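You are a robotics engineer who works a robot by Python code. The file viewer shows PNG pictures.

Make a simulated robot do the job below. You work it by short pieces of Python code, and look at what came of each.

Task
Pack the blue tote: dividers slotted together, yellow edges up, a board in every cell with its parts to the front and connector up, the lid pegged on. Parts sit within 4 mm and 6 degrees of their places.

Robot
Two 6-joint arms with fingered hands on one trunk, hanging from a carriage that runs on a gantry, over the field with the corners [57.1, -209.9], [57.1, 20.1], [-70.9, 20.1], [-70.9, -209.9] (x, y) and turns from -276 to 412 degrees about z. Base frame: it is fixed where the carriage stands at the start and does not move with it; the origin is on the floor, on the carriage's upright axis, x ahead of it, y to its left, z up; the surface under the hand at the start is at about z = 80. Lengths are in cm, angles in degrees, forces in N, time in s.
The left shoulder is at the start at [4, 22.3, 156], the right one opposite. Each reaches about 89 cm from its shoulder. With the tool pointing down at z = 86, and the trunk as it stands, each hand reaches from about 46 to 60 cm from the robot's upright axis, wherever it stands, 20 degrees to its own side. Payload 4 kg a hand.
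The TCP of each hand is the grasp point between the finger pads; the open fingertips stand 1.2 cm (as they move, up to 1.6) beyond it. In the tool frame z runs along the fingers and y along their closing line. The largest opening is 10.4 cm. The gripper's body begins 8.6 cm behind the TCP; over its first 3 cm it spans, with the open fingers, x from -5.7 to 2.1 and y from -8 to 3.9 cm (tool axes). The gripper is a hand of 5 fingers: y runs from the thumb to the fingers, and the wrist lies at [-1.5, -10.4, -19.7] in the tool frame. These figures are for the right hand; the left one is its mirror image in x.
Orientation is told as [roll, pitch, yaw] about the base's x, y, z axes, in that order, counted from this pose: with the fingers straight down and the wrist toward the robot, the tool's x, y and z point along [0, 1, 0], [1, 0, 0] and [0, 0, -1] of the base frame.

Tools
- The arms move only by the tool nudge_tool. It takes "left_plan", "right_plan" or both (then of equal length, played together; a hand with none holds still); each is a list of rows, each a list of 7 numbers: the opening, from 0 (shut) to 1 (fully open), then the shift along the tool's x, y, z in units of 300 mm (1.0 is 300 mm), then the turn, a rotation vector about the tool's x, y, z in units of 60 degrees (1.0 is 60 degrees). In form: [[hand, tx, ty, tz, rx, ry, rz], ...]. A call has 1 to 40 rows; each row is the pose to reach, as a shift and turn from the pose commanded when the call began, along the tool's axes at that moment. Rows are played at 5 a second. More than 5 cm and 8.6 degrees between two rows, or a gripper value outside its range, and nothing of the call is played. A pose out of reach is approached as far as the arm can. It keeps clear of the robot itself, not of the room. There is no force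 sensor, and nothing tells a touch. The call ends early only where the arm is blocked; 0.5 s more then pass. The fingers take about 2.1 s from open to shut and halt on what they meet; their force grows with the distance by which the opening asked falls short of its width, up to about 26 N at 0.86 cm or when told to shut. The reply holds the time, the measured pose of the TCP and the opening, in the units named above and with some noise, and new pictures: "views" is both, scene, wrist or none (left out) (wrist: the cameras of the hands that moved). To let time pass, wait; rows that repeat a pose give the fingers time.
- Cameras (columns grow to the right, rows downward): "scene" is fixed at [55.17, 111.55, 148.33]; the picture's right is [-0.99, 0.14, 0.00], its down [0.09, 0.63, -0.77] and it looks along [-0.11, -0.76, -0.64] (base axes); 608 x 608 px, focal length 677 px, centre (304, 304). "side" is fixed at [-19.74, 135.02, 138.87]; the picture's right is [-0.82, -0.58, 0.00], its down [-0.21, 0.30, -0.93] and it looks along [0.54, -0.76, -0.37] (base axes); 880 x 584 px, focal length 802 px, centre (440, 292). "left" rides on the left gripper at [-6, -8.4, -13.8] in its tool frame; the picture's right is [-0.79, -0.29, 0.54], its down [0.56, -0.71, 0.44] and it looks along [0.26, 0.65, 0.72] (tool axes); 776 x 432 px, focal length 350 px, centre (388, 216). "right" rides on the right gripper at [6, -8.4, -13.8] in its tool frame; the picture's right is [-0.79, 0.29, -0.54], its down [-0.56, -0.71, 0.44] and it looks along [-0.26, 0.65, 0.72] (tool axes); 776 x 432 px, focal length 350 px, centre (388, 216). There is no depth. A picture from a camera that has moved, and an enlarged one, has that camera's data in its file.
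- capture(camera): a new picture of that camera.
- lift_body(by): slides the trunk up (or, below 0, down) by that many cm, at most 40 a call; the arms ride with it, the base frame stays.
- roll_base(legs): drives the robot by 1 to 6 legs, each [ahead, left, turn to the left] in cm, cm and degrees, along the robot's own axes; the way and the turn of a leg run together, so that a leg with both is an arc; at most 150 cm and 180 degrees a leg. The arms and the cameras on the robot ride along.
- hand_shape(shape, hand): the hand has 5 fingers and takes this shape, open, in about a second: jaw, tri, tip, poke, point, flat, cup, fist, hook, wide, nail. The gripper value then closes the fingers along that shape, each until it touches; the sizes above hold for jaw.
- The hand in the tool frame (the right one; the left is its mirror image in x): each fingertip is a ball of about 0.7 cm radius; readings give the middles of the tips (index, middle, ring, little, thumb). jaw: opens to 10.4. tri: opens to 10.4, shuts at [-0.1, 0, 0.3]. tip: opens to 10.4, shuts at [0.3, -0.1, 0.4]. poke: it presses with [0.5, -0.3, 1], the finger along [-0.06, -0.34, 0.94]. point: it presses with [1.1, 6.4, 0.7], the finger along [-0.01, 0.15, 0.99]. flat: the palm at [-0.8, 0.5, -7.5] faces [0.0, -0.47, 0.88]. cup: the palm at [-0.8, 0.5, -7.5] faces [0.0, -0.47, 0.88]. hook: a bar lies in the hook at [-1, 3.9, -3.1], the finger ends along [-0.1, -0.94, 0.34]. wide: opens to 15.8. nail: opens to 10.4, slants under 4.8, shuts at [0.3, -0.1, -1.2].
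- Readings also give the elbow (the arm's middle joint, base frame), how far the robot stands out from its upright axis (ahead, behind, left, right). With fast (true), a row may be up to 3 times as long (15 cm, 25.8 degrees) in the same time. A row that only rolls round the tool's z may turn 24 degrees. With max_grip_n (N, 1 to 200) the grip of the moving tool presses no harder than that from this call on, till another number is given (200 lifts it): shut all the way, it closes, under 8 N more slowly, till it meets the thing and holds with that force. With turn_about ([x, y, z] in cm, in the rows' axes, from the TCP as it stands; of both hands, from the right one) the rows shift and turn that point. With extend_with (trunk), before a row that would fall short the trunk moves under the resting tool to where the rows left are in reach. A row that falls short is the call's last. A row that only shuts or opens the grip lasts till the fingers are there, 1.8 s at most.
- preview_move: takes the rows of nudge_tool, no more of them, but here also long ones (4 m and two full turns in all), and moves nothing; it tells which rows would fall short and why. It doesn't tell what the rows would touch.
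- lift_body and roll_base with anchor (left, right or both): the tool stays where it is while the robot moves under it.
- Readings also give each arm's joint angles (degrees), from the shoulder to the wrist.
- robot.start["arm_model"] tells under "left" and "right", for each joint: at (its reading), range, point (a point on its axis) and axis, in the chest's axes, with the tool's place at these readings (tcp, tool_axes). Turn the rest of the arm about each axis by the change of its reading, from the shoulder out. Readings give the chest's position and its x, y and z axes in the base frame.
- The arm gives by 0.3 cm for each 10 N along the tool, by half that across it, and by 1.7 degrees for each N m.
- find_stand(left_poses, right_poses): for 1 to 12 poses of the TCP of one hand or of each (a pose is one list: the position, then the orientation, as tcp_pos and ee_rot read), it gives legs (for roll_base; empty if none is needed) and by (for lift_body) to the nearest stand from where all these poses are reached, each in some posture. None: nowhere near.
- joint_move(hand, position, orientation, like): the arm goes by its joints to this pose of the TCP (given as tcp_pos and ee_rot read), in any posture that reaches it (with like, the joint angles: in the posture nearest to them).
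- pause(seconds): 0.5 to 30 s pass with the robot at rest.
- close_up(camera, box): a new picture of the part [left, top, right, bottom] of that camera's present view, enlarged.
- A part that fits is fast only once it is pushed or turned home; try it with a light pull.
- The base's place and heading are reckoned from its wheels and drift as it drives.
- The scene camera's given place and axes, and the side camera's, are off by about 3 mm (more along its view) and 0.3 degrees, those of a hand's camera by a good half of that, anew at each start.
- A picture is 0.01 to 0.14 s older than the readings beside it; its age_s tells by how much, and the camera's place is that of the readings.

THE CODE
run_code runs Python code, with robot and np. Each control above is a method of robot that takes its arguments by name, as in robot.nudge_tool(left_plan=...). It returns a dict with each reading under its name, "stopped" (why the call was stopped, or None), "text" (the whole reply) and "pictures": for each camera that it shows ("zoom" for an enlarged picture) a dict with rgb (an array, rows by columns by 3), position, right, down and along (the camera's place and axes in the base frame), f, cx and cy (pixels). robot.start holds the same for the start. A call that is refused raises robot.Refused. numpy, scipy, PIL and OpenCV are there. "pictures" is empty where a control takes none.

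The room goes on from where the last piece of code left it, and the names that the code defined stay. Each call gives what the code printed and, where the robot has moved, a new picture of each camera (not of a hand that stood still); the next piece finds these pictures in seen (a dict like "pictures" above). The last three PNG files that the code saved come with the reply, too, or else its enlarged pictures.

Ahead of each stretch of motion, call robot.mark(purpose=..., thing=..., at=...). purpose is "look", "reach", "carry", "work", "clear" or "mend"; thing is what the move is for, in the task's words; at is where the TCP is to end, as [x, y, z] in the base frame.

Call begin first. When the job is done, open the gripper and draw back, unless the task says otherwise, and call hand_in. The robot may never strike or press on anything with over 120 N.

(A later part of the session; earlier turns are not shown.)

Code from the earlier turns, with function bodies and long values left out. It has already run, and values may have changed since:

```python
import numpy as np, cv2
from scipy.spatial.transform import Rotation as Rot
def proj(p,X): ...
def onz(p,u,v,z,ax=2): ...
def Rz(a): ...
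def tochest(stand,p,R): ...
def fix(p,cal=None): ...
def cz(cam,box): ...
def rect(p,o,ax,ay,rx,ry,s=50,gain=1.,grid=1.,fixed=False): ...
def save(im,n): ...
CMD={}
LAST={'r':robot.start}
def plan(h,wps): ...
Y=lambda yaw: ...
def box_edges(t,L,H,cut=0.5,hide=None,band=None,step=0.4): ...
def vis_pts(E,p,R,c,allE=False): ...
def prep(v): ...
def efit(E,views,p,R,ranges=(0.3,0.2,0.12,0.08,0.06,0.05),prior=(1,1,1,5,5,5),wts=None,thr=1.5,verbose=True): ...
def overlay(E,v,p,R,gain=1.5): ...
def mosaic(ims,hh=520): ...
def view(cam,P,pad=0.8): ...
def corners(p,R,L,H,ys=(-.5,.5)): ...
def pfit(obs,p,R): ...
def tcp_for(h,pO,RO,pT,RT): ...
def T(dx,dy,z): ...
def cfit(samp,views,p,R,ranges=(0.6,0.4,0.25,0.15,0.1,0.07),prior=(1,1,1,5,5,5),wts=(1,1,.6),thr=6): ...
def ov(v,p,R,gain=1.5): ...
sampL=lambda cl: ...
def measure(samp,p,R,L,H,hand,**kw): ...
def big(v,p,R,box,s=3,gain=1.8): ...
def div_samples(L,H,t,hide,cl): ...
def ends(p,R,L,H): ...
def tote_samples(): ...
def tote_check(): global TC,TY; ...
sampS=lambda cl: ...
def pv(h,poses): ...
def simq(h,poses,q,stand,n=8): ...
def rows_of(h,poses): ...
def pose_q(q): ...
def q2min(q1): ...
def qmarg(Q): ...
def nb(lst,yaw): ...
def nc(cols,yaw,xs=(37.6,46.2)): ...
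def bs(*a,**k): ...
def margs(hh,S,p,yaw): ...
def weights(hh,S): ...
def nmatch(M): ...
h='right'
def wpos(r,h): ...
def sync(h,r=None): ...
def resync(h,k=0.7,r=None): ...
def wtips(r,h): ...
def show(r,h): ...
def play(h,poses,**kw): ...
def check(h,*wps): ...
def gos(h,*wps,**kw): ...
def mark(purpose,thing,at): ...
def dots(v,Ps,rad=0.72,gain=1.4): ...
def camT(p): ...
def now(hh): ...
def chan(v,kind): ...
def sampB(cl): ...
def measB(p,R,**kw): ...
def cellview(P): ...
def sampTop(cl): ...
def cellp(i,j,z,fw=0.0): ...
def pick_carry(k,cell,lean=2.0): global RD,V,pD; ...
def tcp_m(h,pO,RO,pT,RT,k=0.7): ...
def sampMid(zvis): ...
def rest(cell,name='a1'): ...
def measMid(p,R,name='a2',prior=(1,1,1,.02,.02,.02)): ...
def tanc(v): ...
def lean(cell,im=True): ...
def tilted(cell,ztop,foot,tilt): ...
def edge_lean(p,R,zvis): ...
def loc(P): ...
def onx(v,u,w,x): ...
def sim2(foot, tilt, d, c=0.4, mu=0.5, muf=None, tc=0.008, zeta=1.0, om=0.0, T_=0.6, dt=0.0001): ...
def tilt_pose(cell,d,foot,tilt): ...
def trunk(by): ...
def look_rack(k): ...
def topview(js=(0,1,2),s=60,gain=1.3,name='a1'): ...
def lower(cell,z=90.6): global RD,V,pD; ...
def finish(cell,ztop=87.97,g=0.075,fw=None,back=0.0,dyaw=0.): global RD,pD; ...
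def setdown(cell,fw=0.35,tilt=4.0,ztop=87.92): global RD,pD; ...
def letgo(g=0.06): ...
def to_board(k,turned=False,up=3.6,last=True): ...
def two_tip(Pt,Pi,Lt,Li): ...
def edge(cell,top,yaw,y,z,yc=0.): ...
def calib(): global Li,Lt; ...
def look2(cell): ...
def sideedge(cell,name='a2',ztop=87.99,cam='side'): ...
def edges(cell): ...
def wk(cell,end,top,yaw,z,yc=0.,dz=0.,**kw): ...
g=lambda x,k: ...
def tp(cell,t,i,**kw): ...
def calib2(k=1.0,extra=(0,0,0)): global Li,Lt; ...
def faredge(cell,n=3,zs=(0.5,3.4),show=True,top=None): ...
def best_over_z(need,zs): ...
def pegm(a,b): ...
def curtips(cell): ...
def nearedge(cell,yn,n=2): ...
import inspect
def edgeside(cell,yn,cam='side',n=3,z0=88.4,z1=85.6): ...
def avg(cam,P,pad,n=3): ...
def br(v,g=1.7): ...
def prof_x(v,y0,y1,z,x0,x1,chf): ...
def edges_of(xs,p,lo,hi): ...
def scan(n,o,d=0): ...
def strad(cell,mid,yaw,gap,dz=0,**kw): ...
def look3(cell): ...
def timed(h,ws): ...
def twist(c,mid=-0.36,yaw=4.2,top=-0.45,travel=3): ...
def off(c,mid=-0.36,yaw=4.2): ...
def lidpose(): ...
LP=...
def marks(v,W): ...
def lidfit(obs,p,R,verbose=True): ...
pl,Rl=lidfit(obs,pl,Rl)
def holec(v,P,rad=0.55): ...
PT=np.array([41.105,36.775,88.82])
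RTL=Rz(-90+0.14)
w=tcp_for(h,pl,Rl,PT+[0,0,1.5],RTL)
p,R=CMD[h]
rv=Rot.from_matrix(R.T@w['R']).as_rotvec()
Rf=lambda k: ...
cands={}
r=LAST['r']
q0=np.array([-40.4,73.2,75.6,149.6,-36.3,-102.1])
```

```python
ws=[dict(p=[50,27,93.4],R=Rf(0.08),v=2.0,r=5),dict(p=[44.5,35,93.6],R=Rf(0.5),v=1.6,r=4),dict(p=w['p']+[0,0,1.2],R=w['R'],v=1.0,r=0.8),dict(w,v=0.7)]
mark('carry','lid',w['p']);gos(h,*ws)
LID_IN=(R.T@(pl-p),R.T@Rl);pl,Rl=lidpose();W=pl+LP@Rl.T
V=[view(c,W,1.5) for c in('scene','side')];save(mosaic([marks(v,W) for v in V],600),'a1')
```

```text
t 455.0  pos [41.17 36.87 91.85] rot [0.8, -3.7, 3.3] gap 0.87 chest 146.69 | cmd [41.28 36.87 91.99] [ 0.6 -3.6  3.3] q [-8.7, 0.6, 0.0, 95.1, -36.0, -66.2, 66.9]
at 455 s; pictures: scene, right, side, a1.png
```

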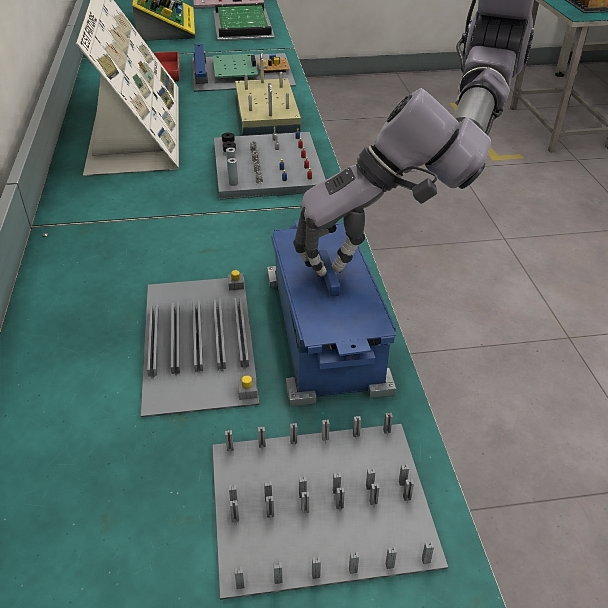

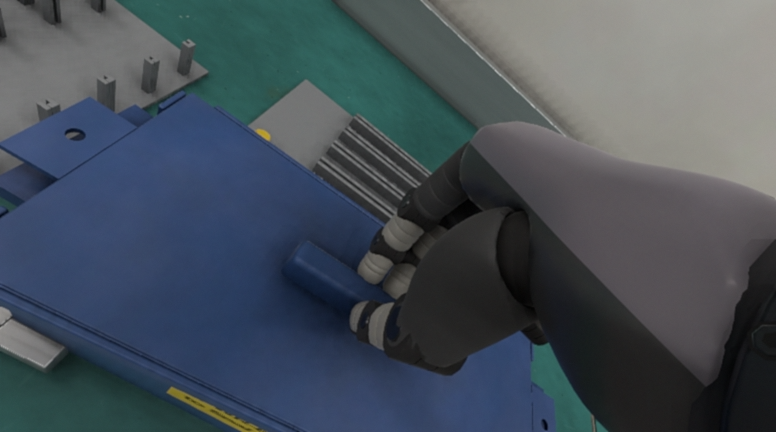

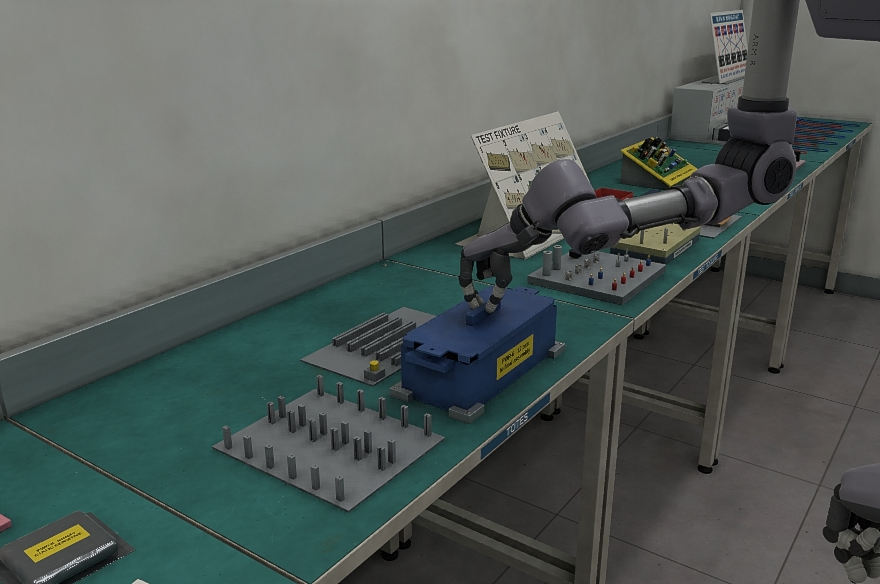

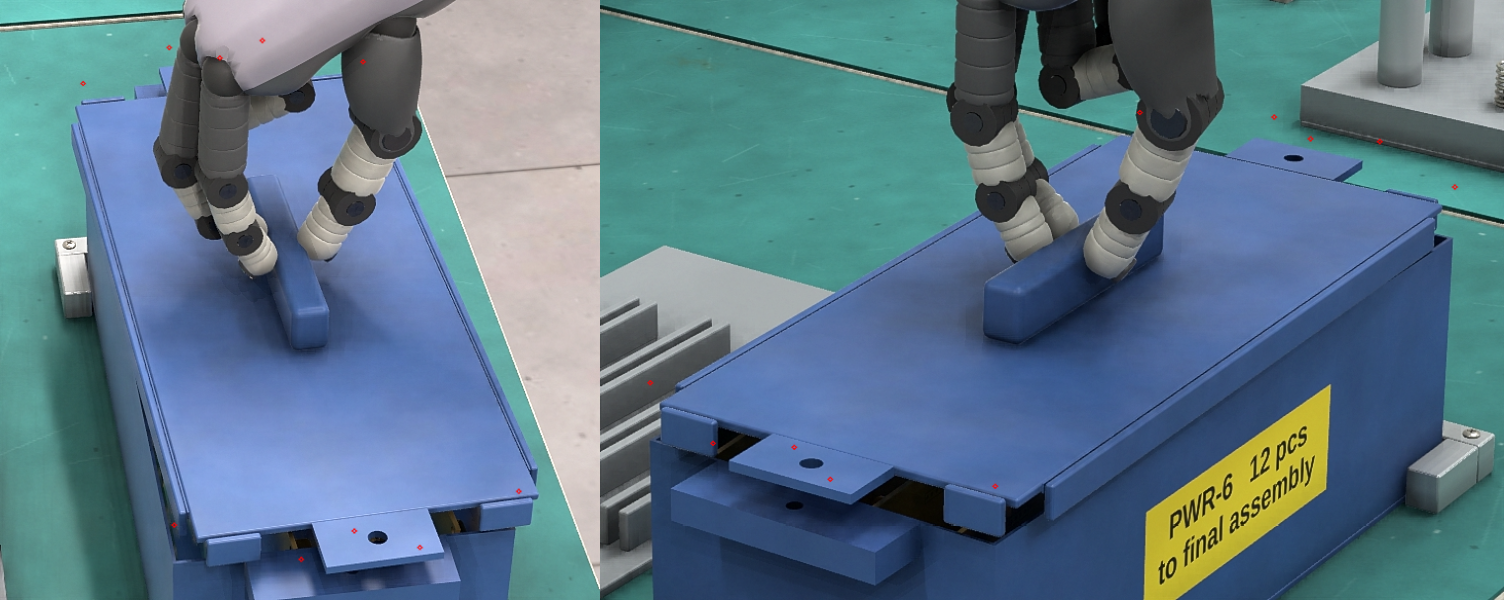

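```python
def lidviews():
    return [avg('scene',[T(-6.5,14,89.5),T(6.5,14,89.5)],0.5,3),avg('side',[T(-6.5,14,89.5),T(6.5,14,89.5)],0.5,3),avg('scene',[T(-6.5,-13,89.5),T(6.5,-13,89.5)],0.5,3),avg('side',[T(-6.5,-13,89.5),T(6.5,-13,89.5)],0.5,3)]
LV=lidviews()
def big(v,g=1.6,k=1.6): return cv2.resize(br(v,g),None,fx=k,fy=k,interpolation=cv2.INTER_CUBIC)
save(np.hstack([br(LV[0],1.3),br(LV[2],1.5)]),'a1');save(br(LV[1],2),'a2');save(br(LV[3],2),'a3');print(LAST['r']['right_fingertips'])
```

```text
[[0.62, 0.9, 0.55], [-0.96, 0.93, 0.44], [-2.65, -0.31, -6.52], [-4.33, -0.61, -7.14], [-0.07, -1.53, 0.3]]
at 455 s; pictures: a1.png, a2.png, a3.png
```

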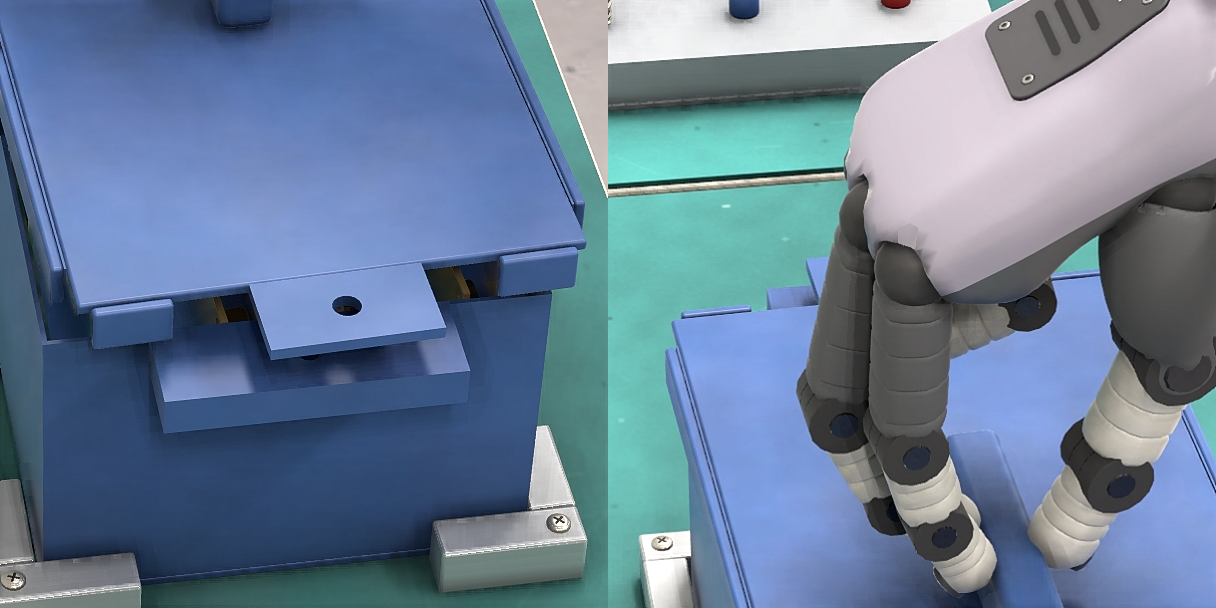

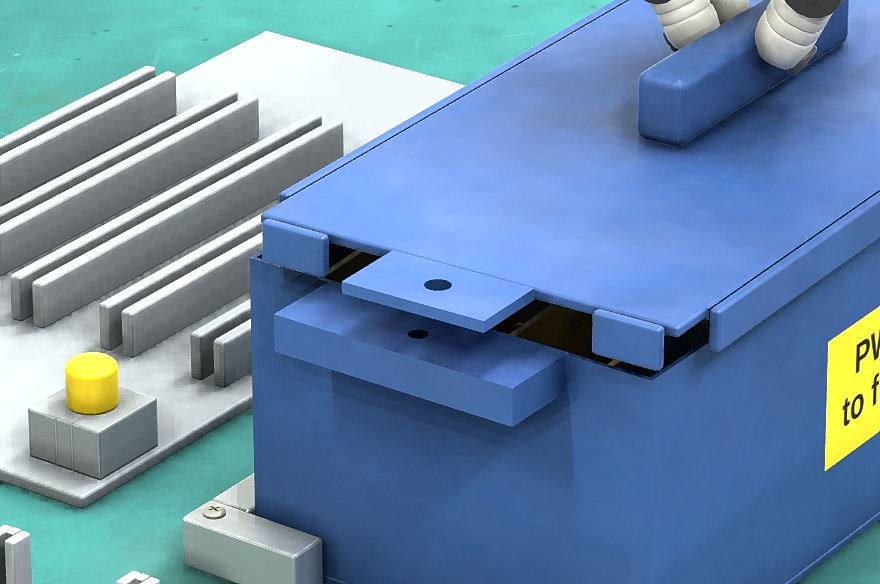

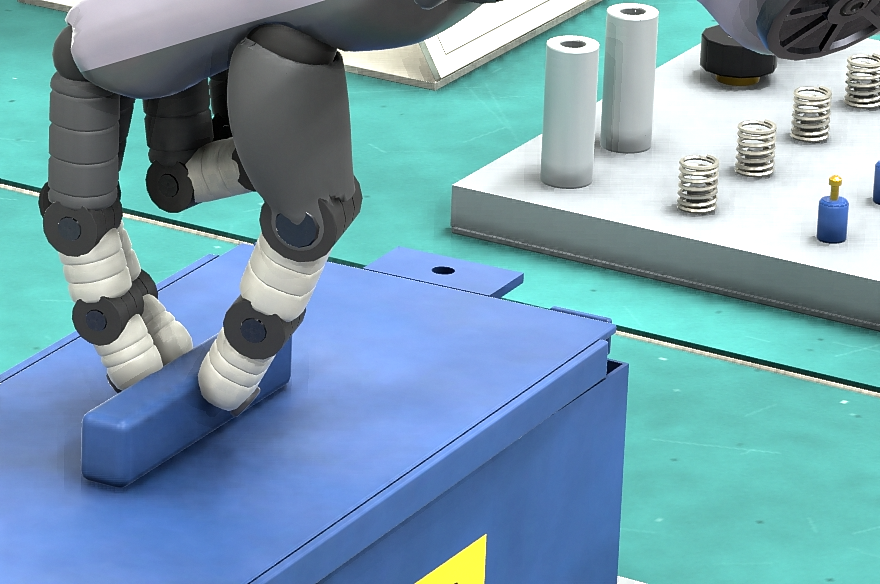

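```python
F=[fix(v) for v in LV]
clk=[(0,1,347,305.5,2),(0,8,271,350,1),(0,9,446,328,1),(0,4,79,305,.6),(0,5,584,240,.6),
(1,1,437.5,284.5,2),(1,8,343,283,1),(1,9,485,320,1),(1,4,263,214,.6),(1,5,679,326,.6),
(2,2,65,321,.6),(2,6,199,259,1),(3,0,443,270,2),(3,6,401,247,1),(3,7,524,273,1),(3,3,616,324,.6)]
pl,Rl=lidfit([(F[k],LP[i],u,v,w_) for k,i,u,v,w_ in clk],pl,Rl)
def lidrep(pl,Rl):
    e=Rot.from_matrix(Rl@RTL.T).as_euler('xyz',degrees=True);print('offset',(pl-PT).round(3),'rot',e.round(2))
    SK=np.array([[12.1,6.0,-1.1],[12.1,-6.0,-1.1],[-12.1,6.0,-1.1],[-12.1,-6.0,-1.1]])
    print('skirt corners (far rear, far front, near rear, near front): dx,dy,height over rim\n',np.c_[((pl+SK@Rl.T)-(PT+SK@RTL.T))[:,:2],(pl+SK@Rl.T)[:,2]-88.52].round(2))
lidrep(pl,Rl)
print(onz(F[1],417.5,333.5,88.52),onz(F[1],655,378,88.52),onz(F[3],629,363,88.52),T(-5.95,13.47,88.52),T(-5.95,-13.47,88.52))
```

```text
lid [40.95 37.02 89.87] [ -0.27   1.02 -87.5 ] res [0.02 0.01 0.03 0.02 0.03 0.04 0.05 0.02 0.03 0.02 0.02 0.03 0.04 0.06 0.01 0.02]
offset [-0.15  0.25  1.05] rot [1.02 0.28 2.37]
skirt corners (far rear, far front, near rear, near front): dx,dy,height over rim
 [[ 0.33  0.53  0.01]
 [ 0.35  0.03  0.07]
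 [-0.66  0.5   0.44]
 [-0.65  0.    0.5 ]]
[41.11 51.35 88.52] [35.16 50.05 88.52] [35.24 23.2  88.52] [35.13 50.22 88.52] [35.19 23.28 88.52]
at 455 s; pictures: none, as the robot has not moved
```

```python
w=tcp_for(h,pl,Rl,PT+[0,0,1.15],RTL);p,R=CMD[h];LID_IN=(R.T@(pl-p),R.T@Rl)
mark('carry','lid',w['p']);gos(h,*timed(h,[dict(w,n=4)]))
LV0=LV;clk0=clk;pl0,Rl0=pl.copy(),Rl.copy()
def lidtrack(pl,Rl,m=22):
    LVn=[cz(v['cam'],v['box']) if 'box' in v else None for v in LV0]
    if LVn[0] is None: LVn=lidviews()
    ob=[];Fn=[fix(v) for v in LVn]
    for k,i,u,v,w_ in clk0:
        K=11;t=cv2.getRectSubPix(LV0[k]['rgb'].astype(np.float32),(2*K+1,2*K+1),(u-.5,v-.5))
        pu=proj(Fn[k],pl+Rl@LP[i]);s=cv2.getRectSubPix(LVn[k]['rgb'].astype(np.float32),(2*(K+m)+1,2*(K+m)+1),(pu[0]-.5,pu[1]-.5))
        cc=cv2.matchTemplate(s,t,cv2.TM_CCOEFF_NORMED);j,i_=np.unravel_index(cc.argmax(),cc.shape)
        if cc.max()<0.75 or not(0<i_<2*m and 0<j<2*m): continue
        du=i_-m+0.5*(cc[j,i_-1]-cc[j,i_+1])/(cc[j,i_-1]-2*cc[j,i_]+cc[j,i_+1]);dv=j-m+0.5*(cc[j-1,i_]-cc[j+1,i_])/(cc[j-1,i_]-2*cc[j,i_]+cc[j+1,i_])
        ob.append((Fn[k],LP[i],pu[0]+du,pu[1]+dv,w_))
    pl,Rl=lidfit(ob,pl,Rl);lidrep(pl,Rl);W=pl+LP@Rl.T
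    save(np.hstack([marks(LVn[0],W),marks(LVn[2],W)]),'a1');save(marks(dict(LVn[1],rgb=LVn[1]['rgb']*1.4),W),'a2');save(marks(dict(LVn[3],rgb=LVn[3]['rgb']*1.4),W),'a3')
    return pl,Rl,LVn
pl,Rl,LV=lidtrack(*lidpose())
```

```text
t 456.5  pos [41.39 36.62 92.02] rot [-0.4, -4.1, 0.9] gap 0.87 chest 146.69 | cmd [41.42 36.65 92.09] [-0.4 -3.8  1. ] q [-8.0, 0.3, 0.0, 94.4, -37.6, -68.3, 68.5]
lid [41.13 36.66 89.96] [ -0.07   1.48 -89.64] res [0.06 0.02 0.02 0.03 0.03 0.1  0.06 0.01 0.44 0.03 0.03 0.03 0.06 0.01 0.03]
offset [ 0.02 -0.12  1.14] rot [1.48 0.07 0.22]
skirt corners (far rear, far front, near rear, near front): dx,dy,height over rim
 [[ 0.07 -0.06  0.02]
 [ 0.07 -0.11  0.03]
 [-0.03 -0.07  0.64]
 [-0.02 -0.12  0.66]]
at 456 s; pictures: scene, right, side, a1.png, a2.png, a3.png
```

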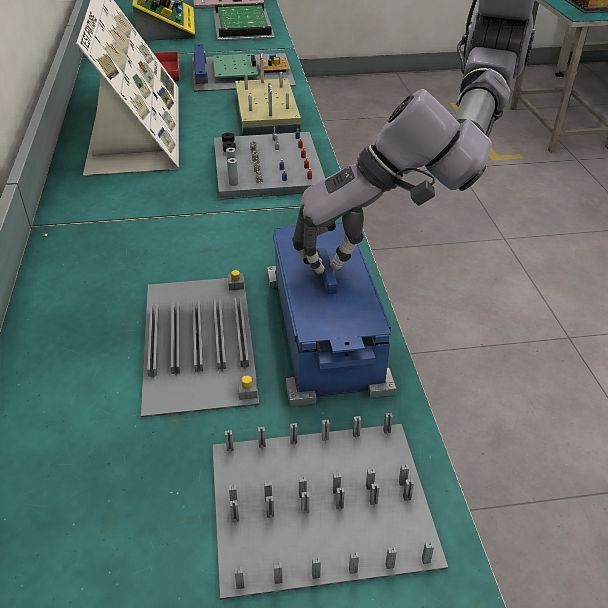

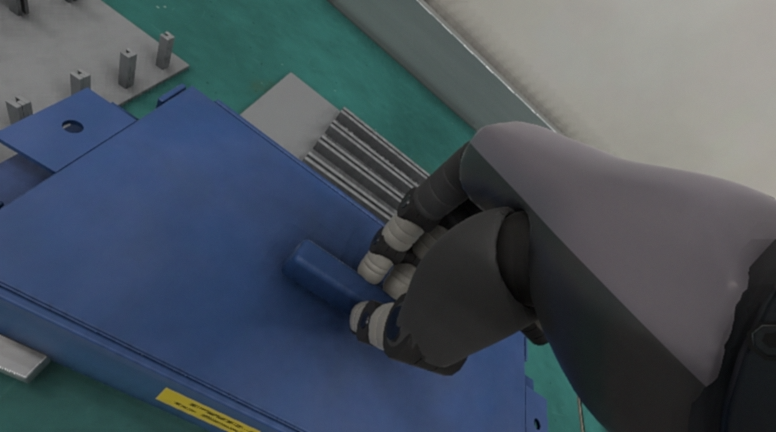

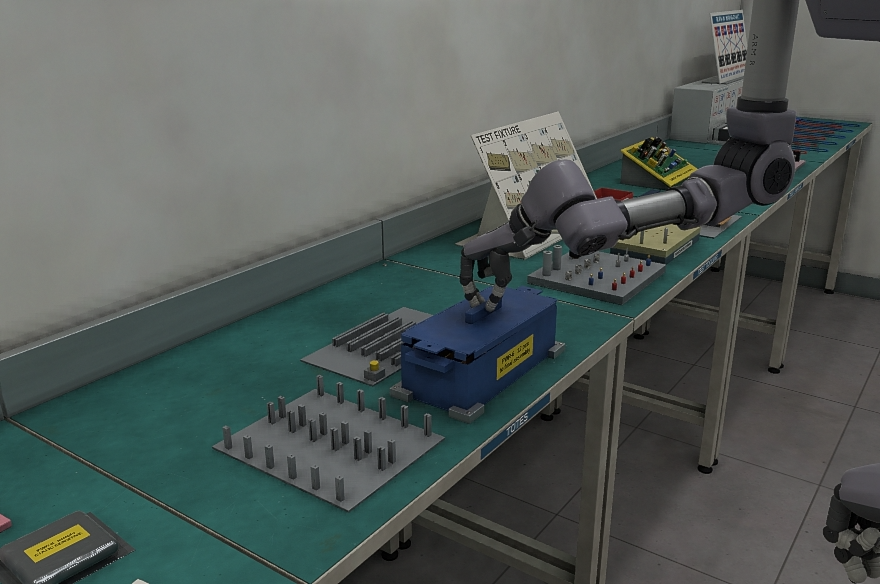

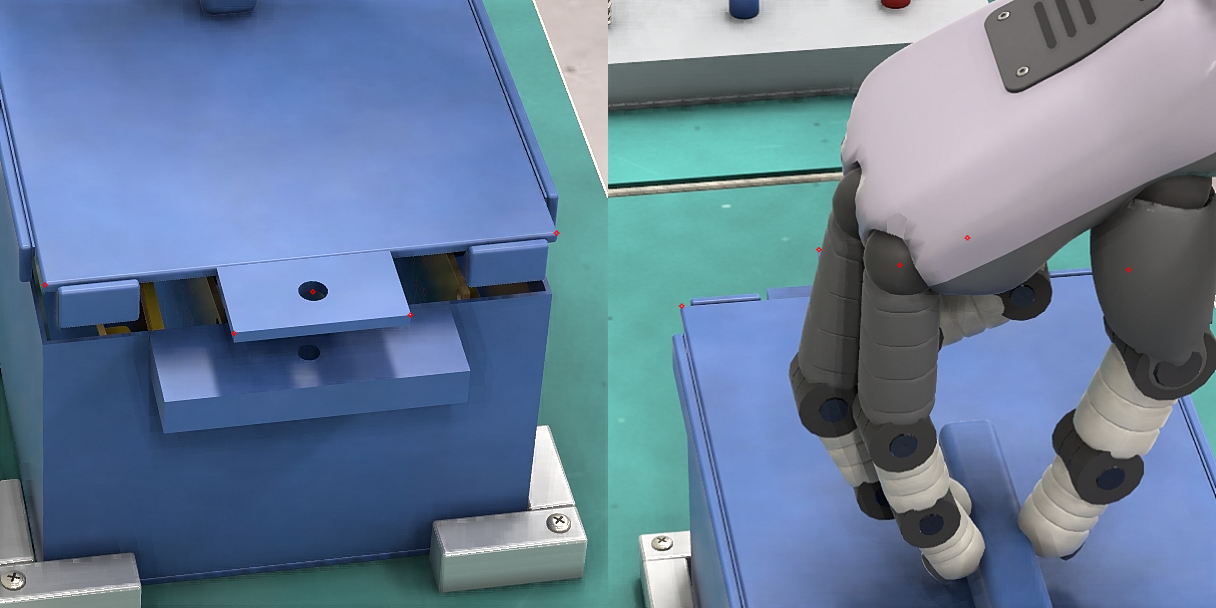

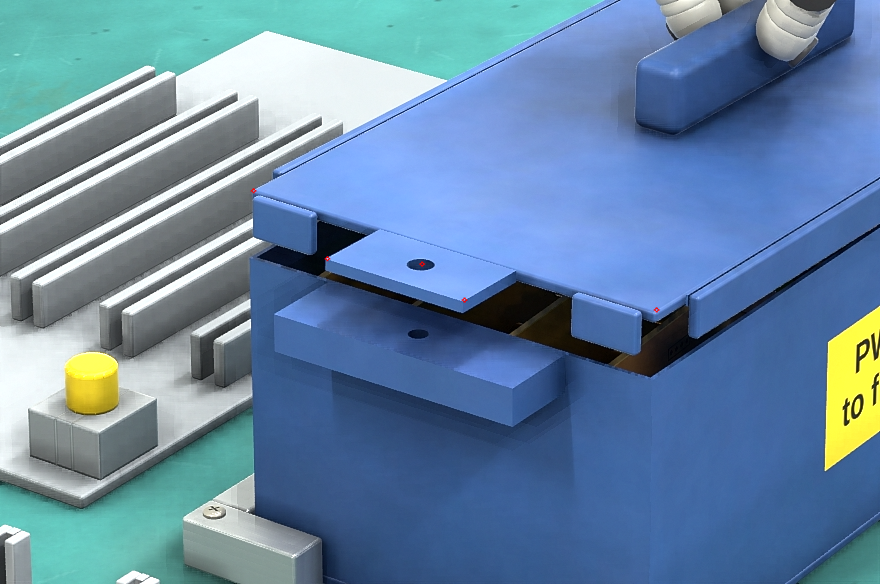

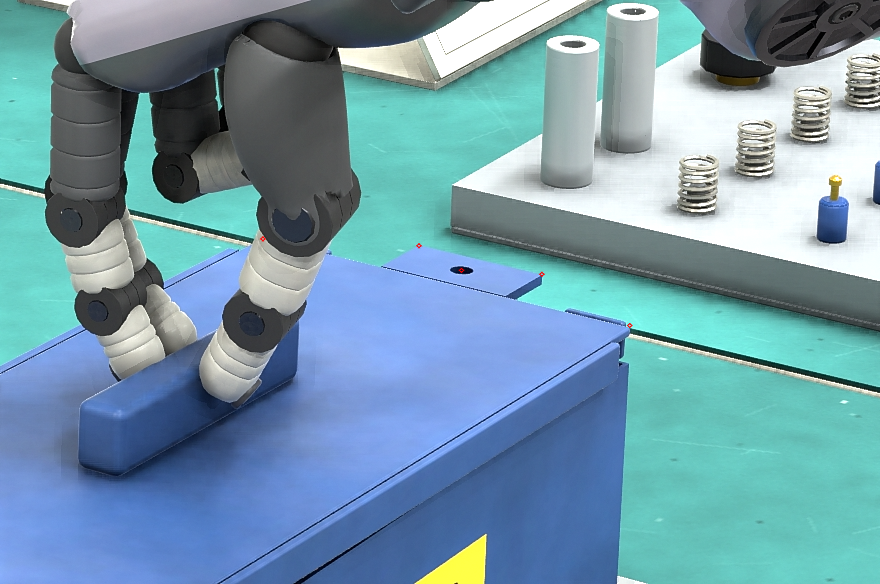

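```python
p,R=CMD[h];LID_IN=(R.T@(pl-p),R.T@Rl)
dR=Rz(-0.27);w=dict(p=pl+[-0.04,0.10,-0.25]+dR@(p-pl),R=dR@R)
mark('carry','lid',w['p']);gos(h,*timed(h,[dict(w,n=3)]))
pl,Rl,LV=lidtrack(*lidpose(),m=34)
```

```text
t 457.5  pos [41.43 36.75 91.78] rot [-0.4, -4.1, 0.9] gap 0.85 chest 146.69 | cmd [41.38 36.75 91.84] [-0.4 -3.8  0.7] q [-7.9, 0.2, 0.0, 93.9, -37.8, -67.9, 68.8]
lid [41.11 36.75 89.73] [  0.19   1.59 -89.56] res [0.02 0.01 0.02 0.02 0.03 0.07 0.05 0.03 0.02 0.04 0.03 0.05 0.01]
offset [ 0.01 -0.03  0.91] rot [ 1.59 -0.18  0.29]
skirt corners (far rear, far front, near rear, near front): dx,dy,height over rim
 [[ 0.07  0.04 -0.21]
 [ 0.08 -0.02 -0.24]
 [-0.05  0.03  0.47]
 [-0.05 -0.03  0.43]]
at 458 s; pictures: scene, side, a1.png, a2.png, a3.png
```

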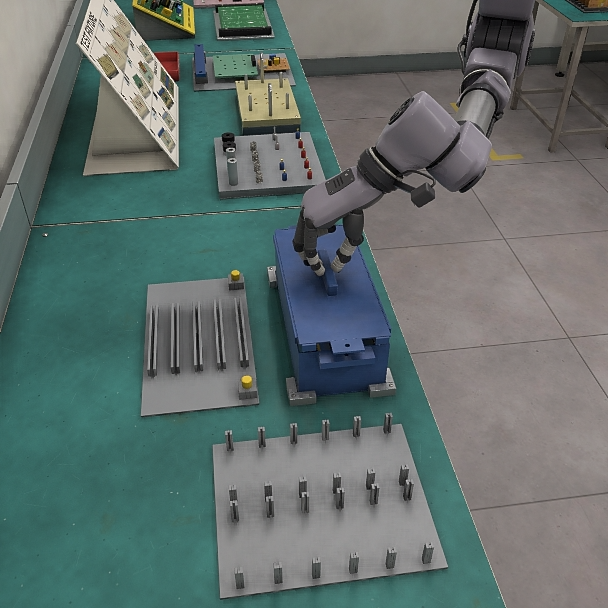

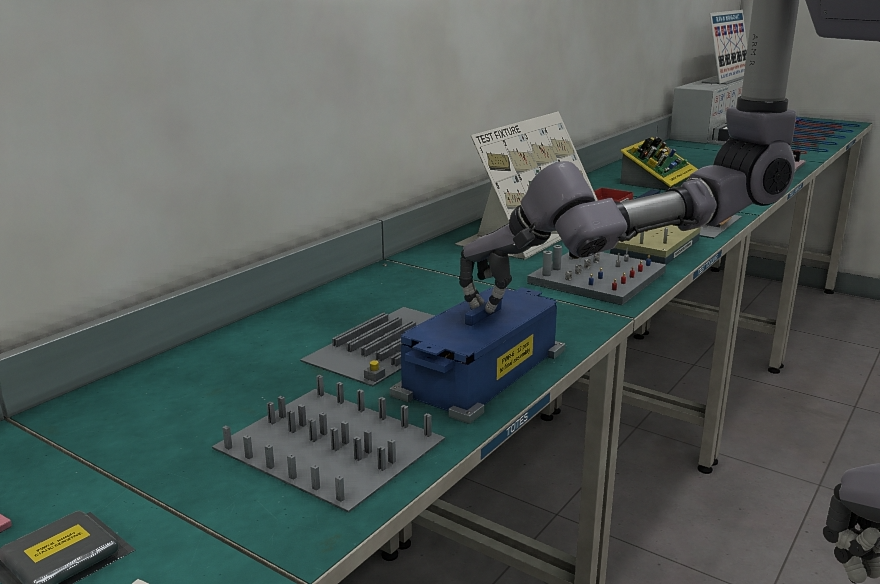

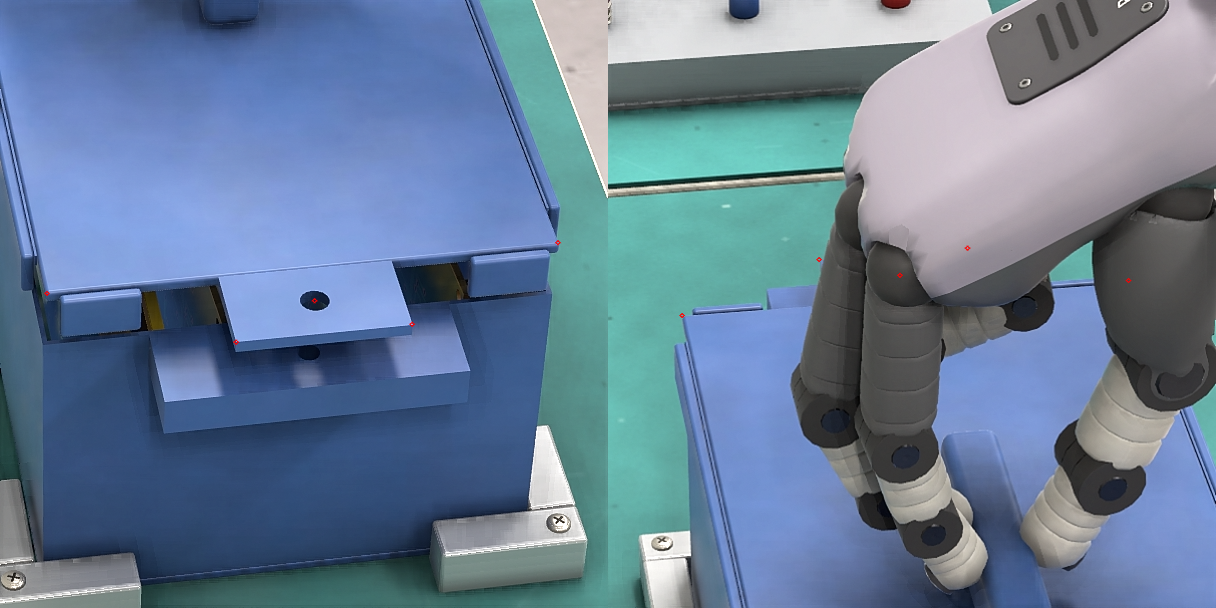

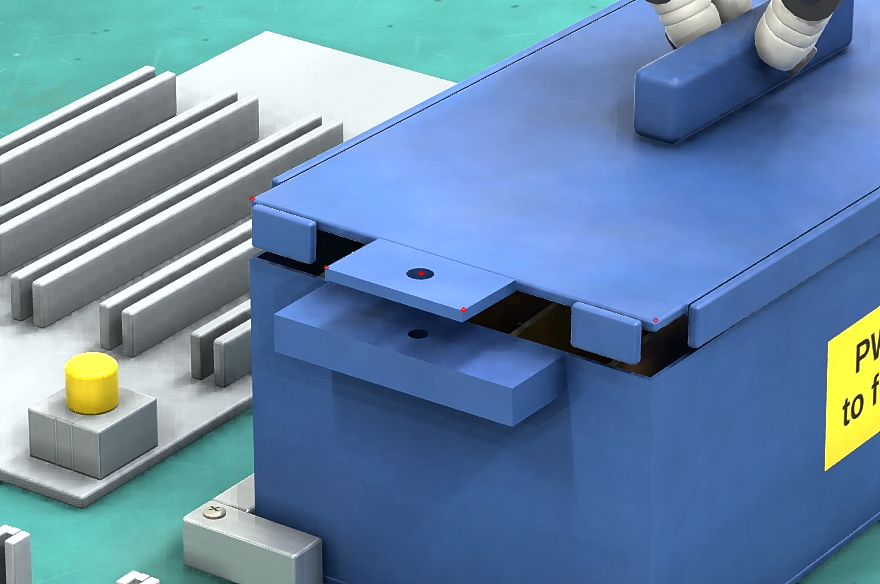

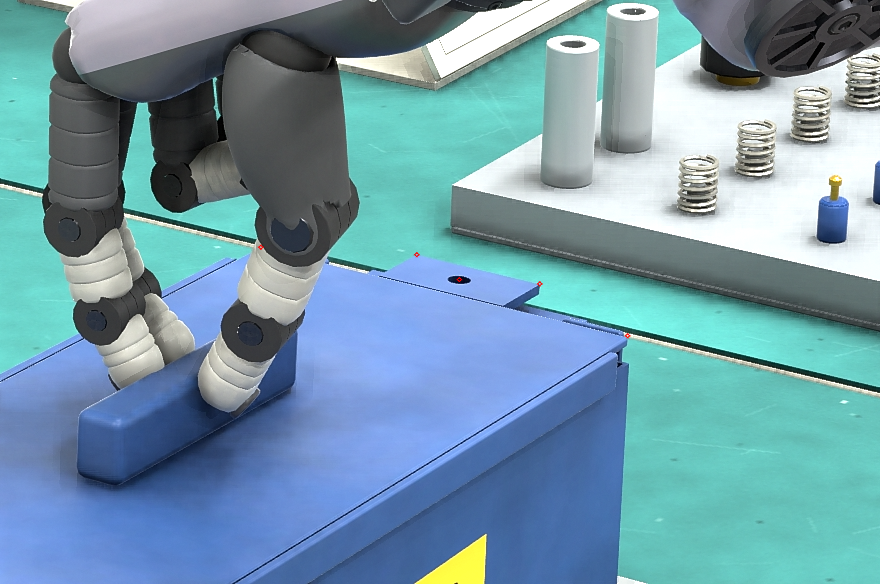

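```python
p,R=CMD[h];LID_IN=(R.T@(pl-p),R.T@Rl)
dR1=Rz(-0.35);dR2=Rot.from_euler('x',-1.2,degrees=True).as_matrix()@dR1
ws=[dict(p=pl+[0,0.02,-0.25]+dR1@(p-pl),R=dR1@R,n=1.7,r=0.1),dict(p=pl+[0,0.03,-0.8]+dR2@(p-pl),R=dR2@R,n=3)]
mark('carry','lid',ws[-1]['p']);gos(h,*timed(h,ws))
pl,Rl,LV=lidtrack(*lidpose(),m=30)
```

```text
t 459.0  pos [41.54 36.85 91.1 ] rot [-1.4, -3.8, 0.4] gap 0.85 chest 146.69 | cmd [41.38 36.82 91.04] [-1.7 -3.8  0.4] q [-6.9, -0.1, 0.0, 91.6, -38.7, -67.9, 69.5]
lid [41.1  36.84 88.99] [  0.49   0.01 -89.82] res [0.01 0.08 0.04 0.03 0.04 0.02 0.03 0.03 0.03 0.06 0.  ]
offset [-0.01  0.07  0.17] rot [ 0.01 -0.49  0.04]
skirt corners (far rear, far front, near rear, near front): dx,dy,height over rim
 [[ 0.01  0.07 -0.58]
 [ 0.01  0.06 -0.69]
 [-0.01  0.07 -0.58]
 [-0.01  0.06 -0.68]]
at 459 s; pictures: scene, right, side, a1.png, a2.png, a3.png
```

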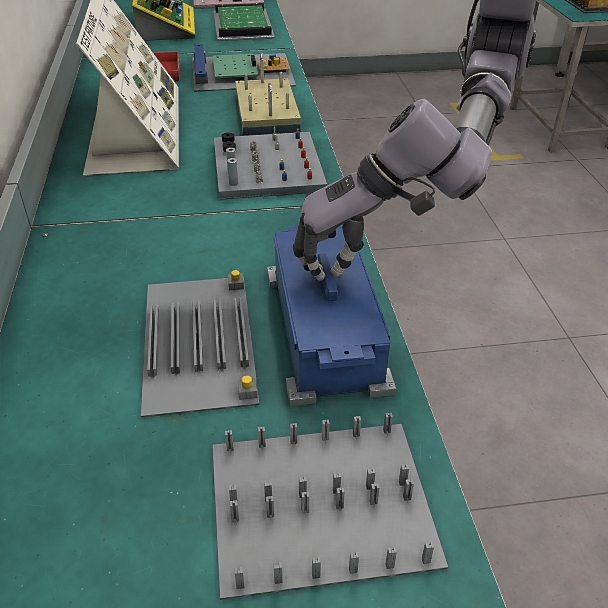

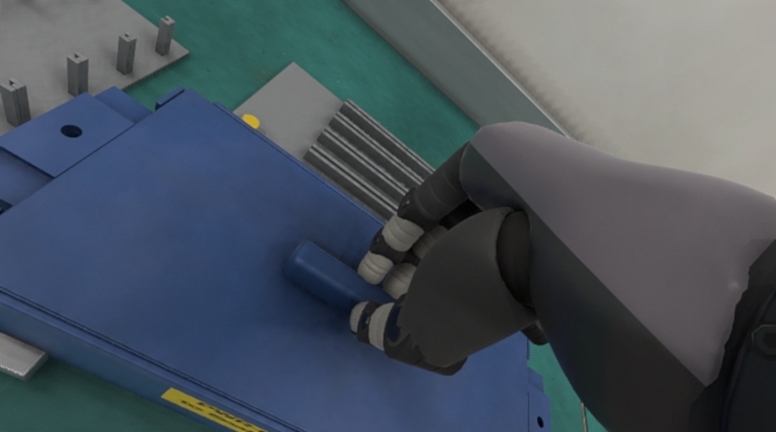

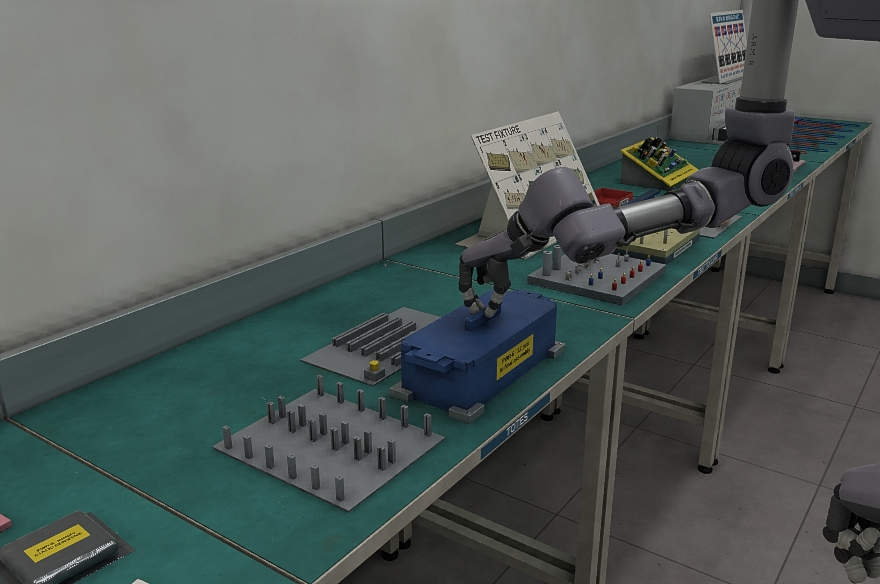

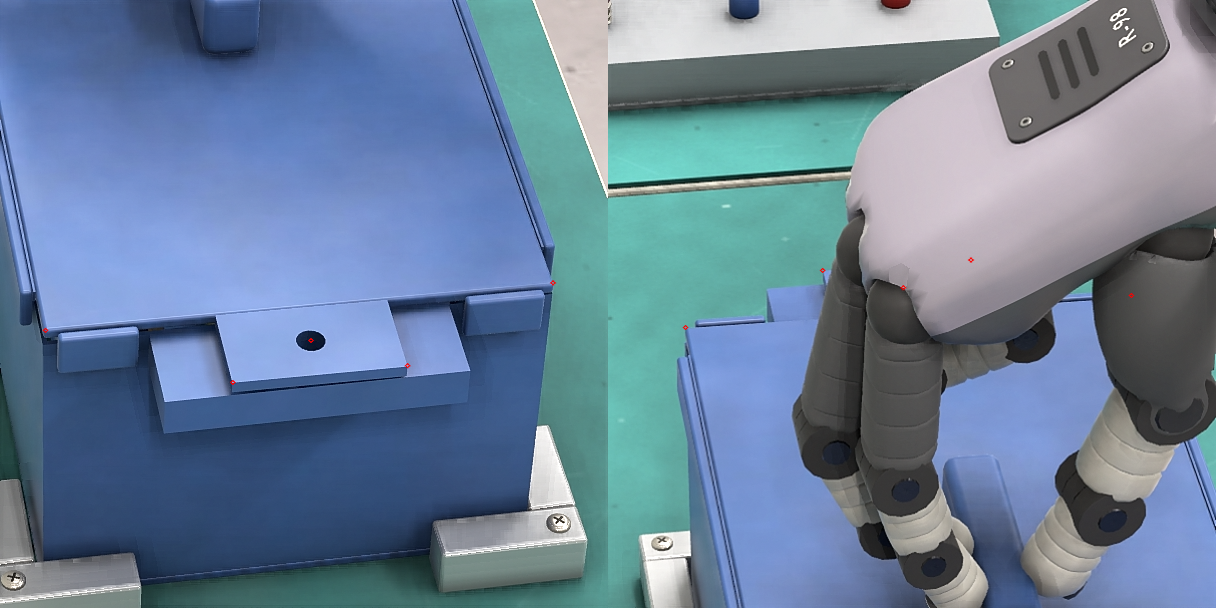

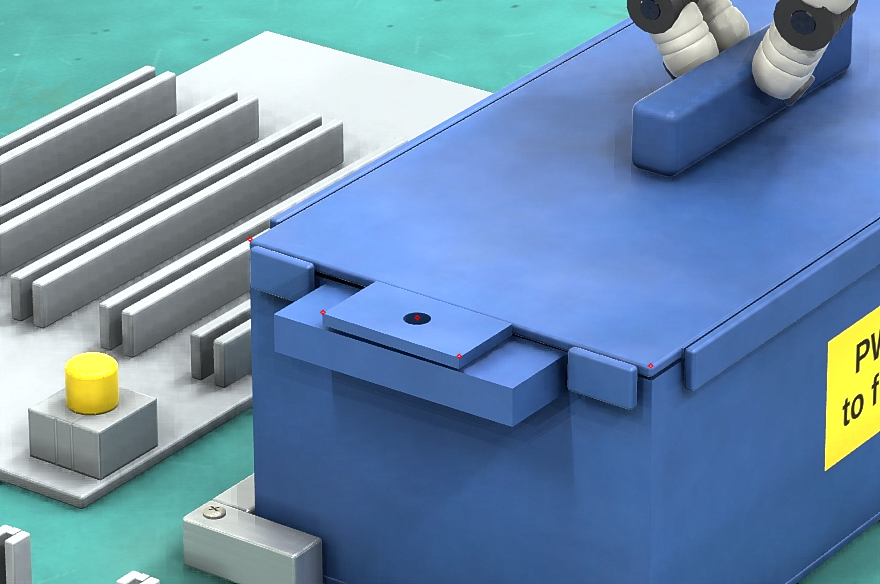

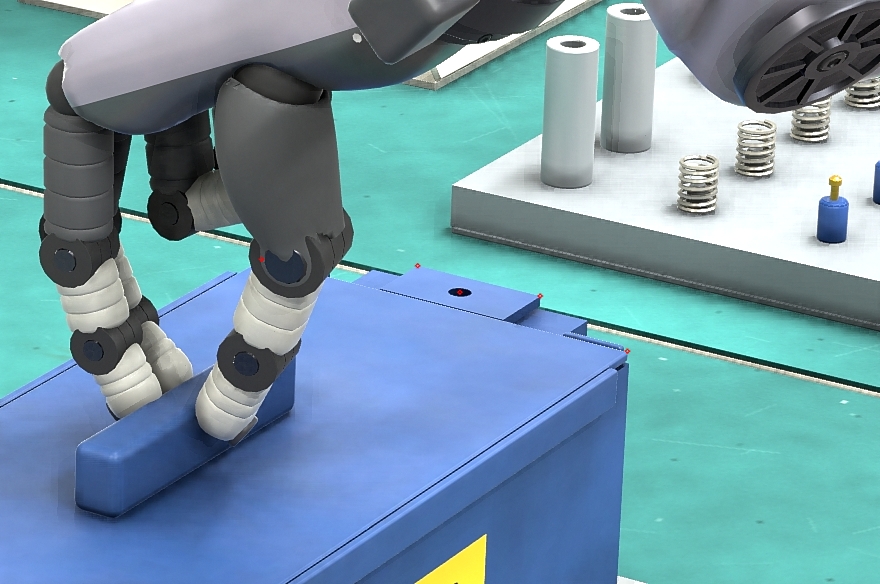

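```python
p,R=CMD[h];LID_IN=(R.T@(pl-p),R.T@Rl)
w=dict(p=p+[-0.04,-0.1,-0.45],R=R,n=3)
mark('work','lid',w['p']);gos(h,*timed(h,[w]))
pl,Rl,LV=lidtrack(PT.copy(),RTL.copy(),m=16)
```

```text
t 460.2  pos [41.59 36.88 90.84] rot [-1.3, -3.9, 0.5] gap 0.91 chest 146.69 | cmd [41.34 36.72 90.59] [-1.7 -3.8  0.4] q [-6.9, 0.0, 0.0, 91.1, -38.8, -67.5, 69.9]
lid [41.16 36.84 88.85] [ -0.38   0.06 -89.78] res [0.02 0.05 0.03 0.05 0.09 0.05 0.03 0.03 0.08]
offset [0.05 0.06 0.03] rot [0.06 0.38 0.09]
skirt corners (far rear, far front, near rear, near front): dx,dy,height over rim
 [[ 0.06  0.07 -0.82]
 [ 0.06  0.05 -0.74]
 [ 0.02  0.07 -0.8 ]
 [ 0.02  0.05 -0.72]]
at 460 s; pictures: scene, side, a1.png, a2.png, a3.png
```

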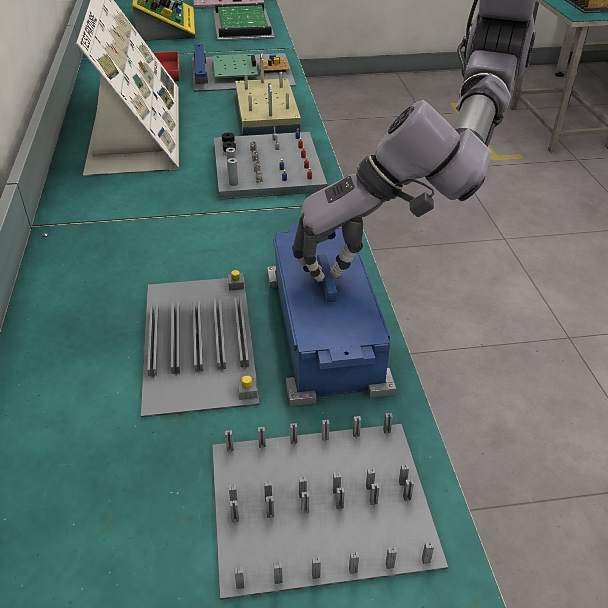

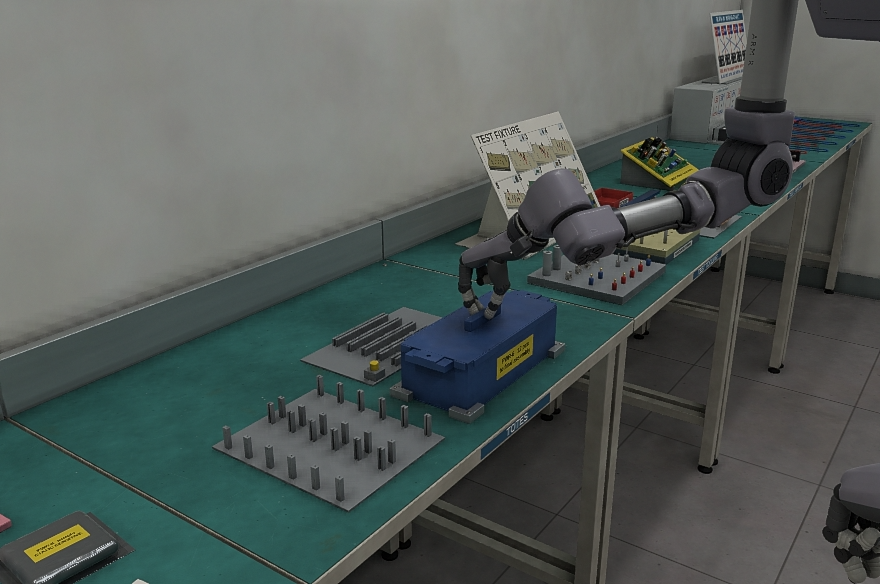

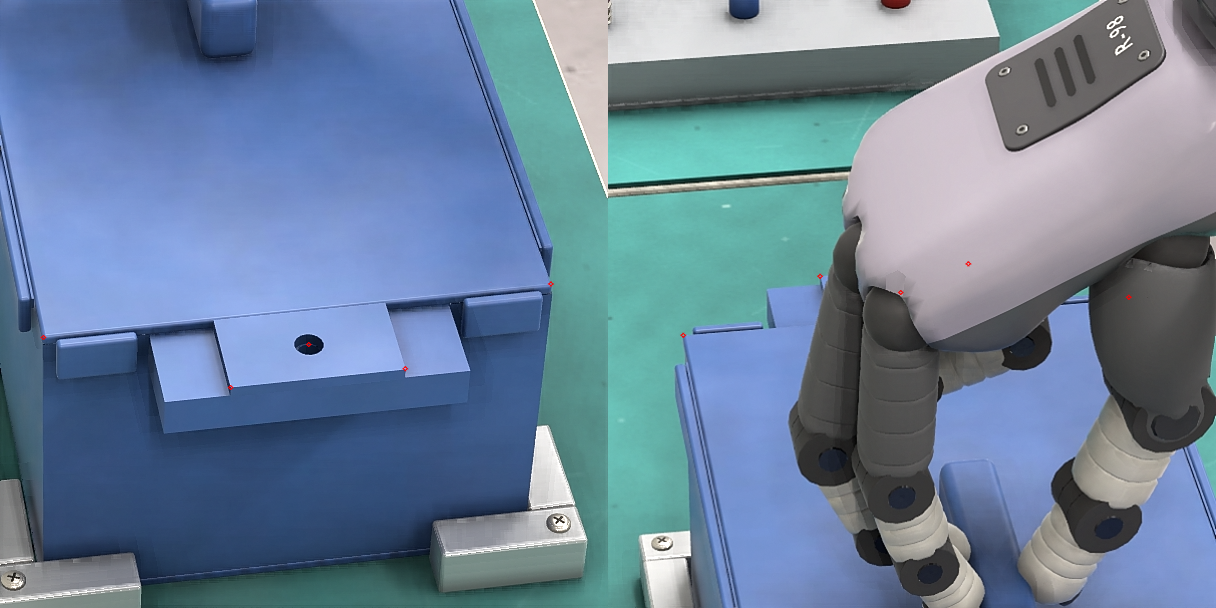

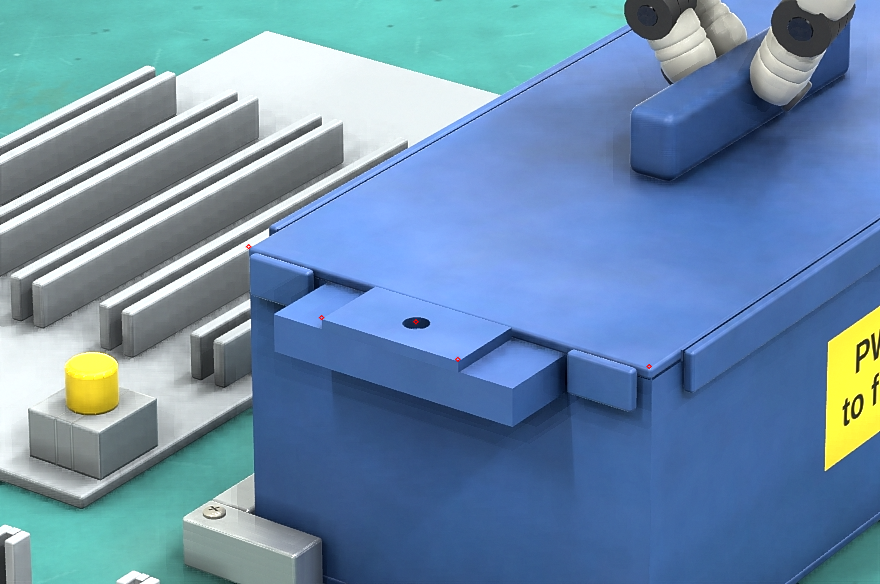

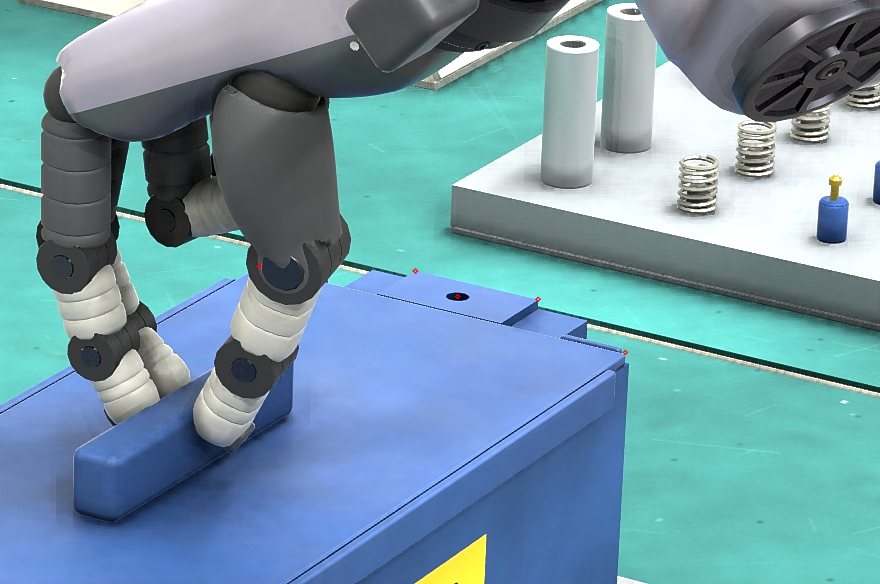

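```python
PV={}
for nm,P in (('A',[53.72,24.88,82.4]),('B',[53.79,48.49,82.4])):
    for c in('scene','side'): PV[nm,c]=avg(c,[P],1.0,3)
def pegrect(v,P,zr=(0.9,-2.6),s=130,gain=1.4):
    f=fix(v);d=np.array(P)-f['position'];d[2]=0;d/=np.linalg.norm(d);ax=np.array([d[1],-d[0],0])
    return rect(v,[P[0],P[1],0],ax,[0,0,1],(-1.4,1.4),(P[2]+zr[0],P[2]+zr[1]),s=s,gain=gain,grid=0.5)[:int(s*(zr[0]-zr[1]))-1,:int(2.8*s)-1]
save(np.hstack([pegrect(PV[n,c],P) for n,P in(('A',[53.72,24.88,82.95]),('B',[53.79,48.49,82.95])) for c in('scene','side')]),'a1')
save(np.hstack([br(PV['A','scene'],1.2),br(PV['B','scene'],1.2)]),'a2');save(br(PV['B','side'],1.6),'a3')
S=np.array([[-10.6,19.75,60.8,146.69]])
for y in range(-20,111,10): print(y,[int(margs('right',S,p_,y)[0]) for p_ in ([53.7,24.9,83],[53.7,24.9,92],[41.1,22.2,90],[41.1,22.2,93],[53.8,48.5,83],[53.8,48.5,92],[41.1,51.35,90],[41.1,51.35,93])])
```

```text
-20 [29, 35, 21, 22, -25, 18, 4, 3]
-10 [30, 37, 23, 24, -16, 19, 3, 2]
0 [30, 40, 25, 27, 1, 19, 3, 2]
10 [24, 37, 27, 27, 9, 20, 4, 4]
20 [17, 32, 27, 26, 13, 21, 6, 5]
30 [12, 24, 24, 24, 12, 22, 7, 7]
40 [10, 18, 18, 19, 13, 25, 10, 9]
50 [10, 14, 12, 14, 14, 27, 12, 12]
60 [13, 12, 9, 8, 17, 30, 15, 15]
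70 [19, 14, 7, 5, 11, 33, 18, 18]
80 [26, 20, 8, 3, 0, 35, 21, 21]
90 [34, 28, 11, 3, -22, 37, 23, 24]
100 [23, 39, 19, 11, -27, 29, 25, 26]
110 [5, 44, 27, 20, -30, 10, 27, 28]
at 460 s; pictures: a1.png, a2.png, a3.png
```

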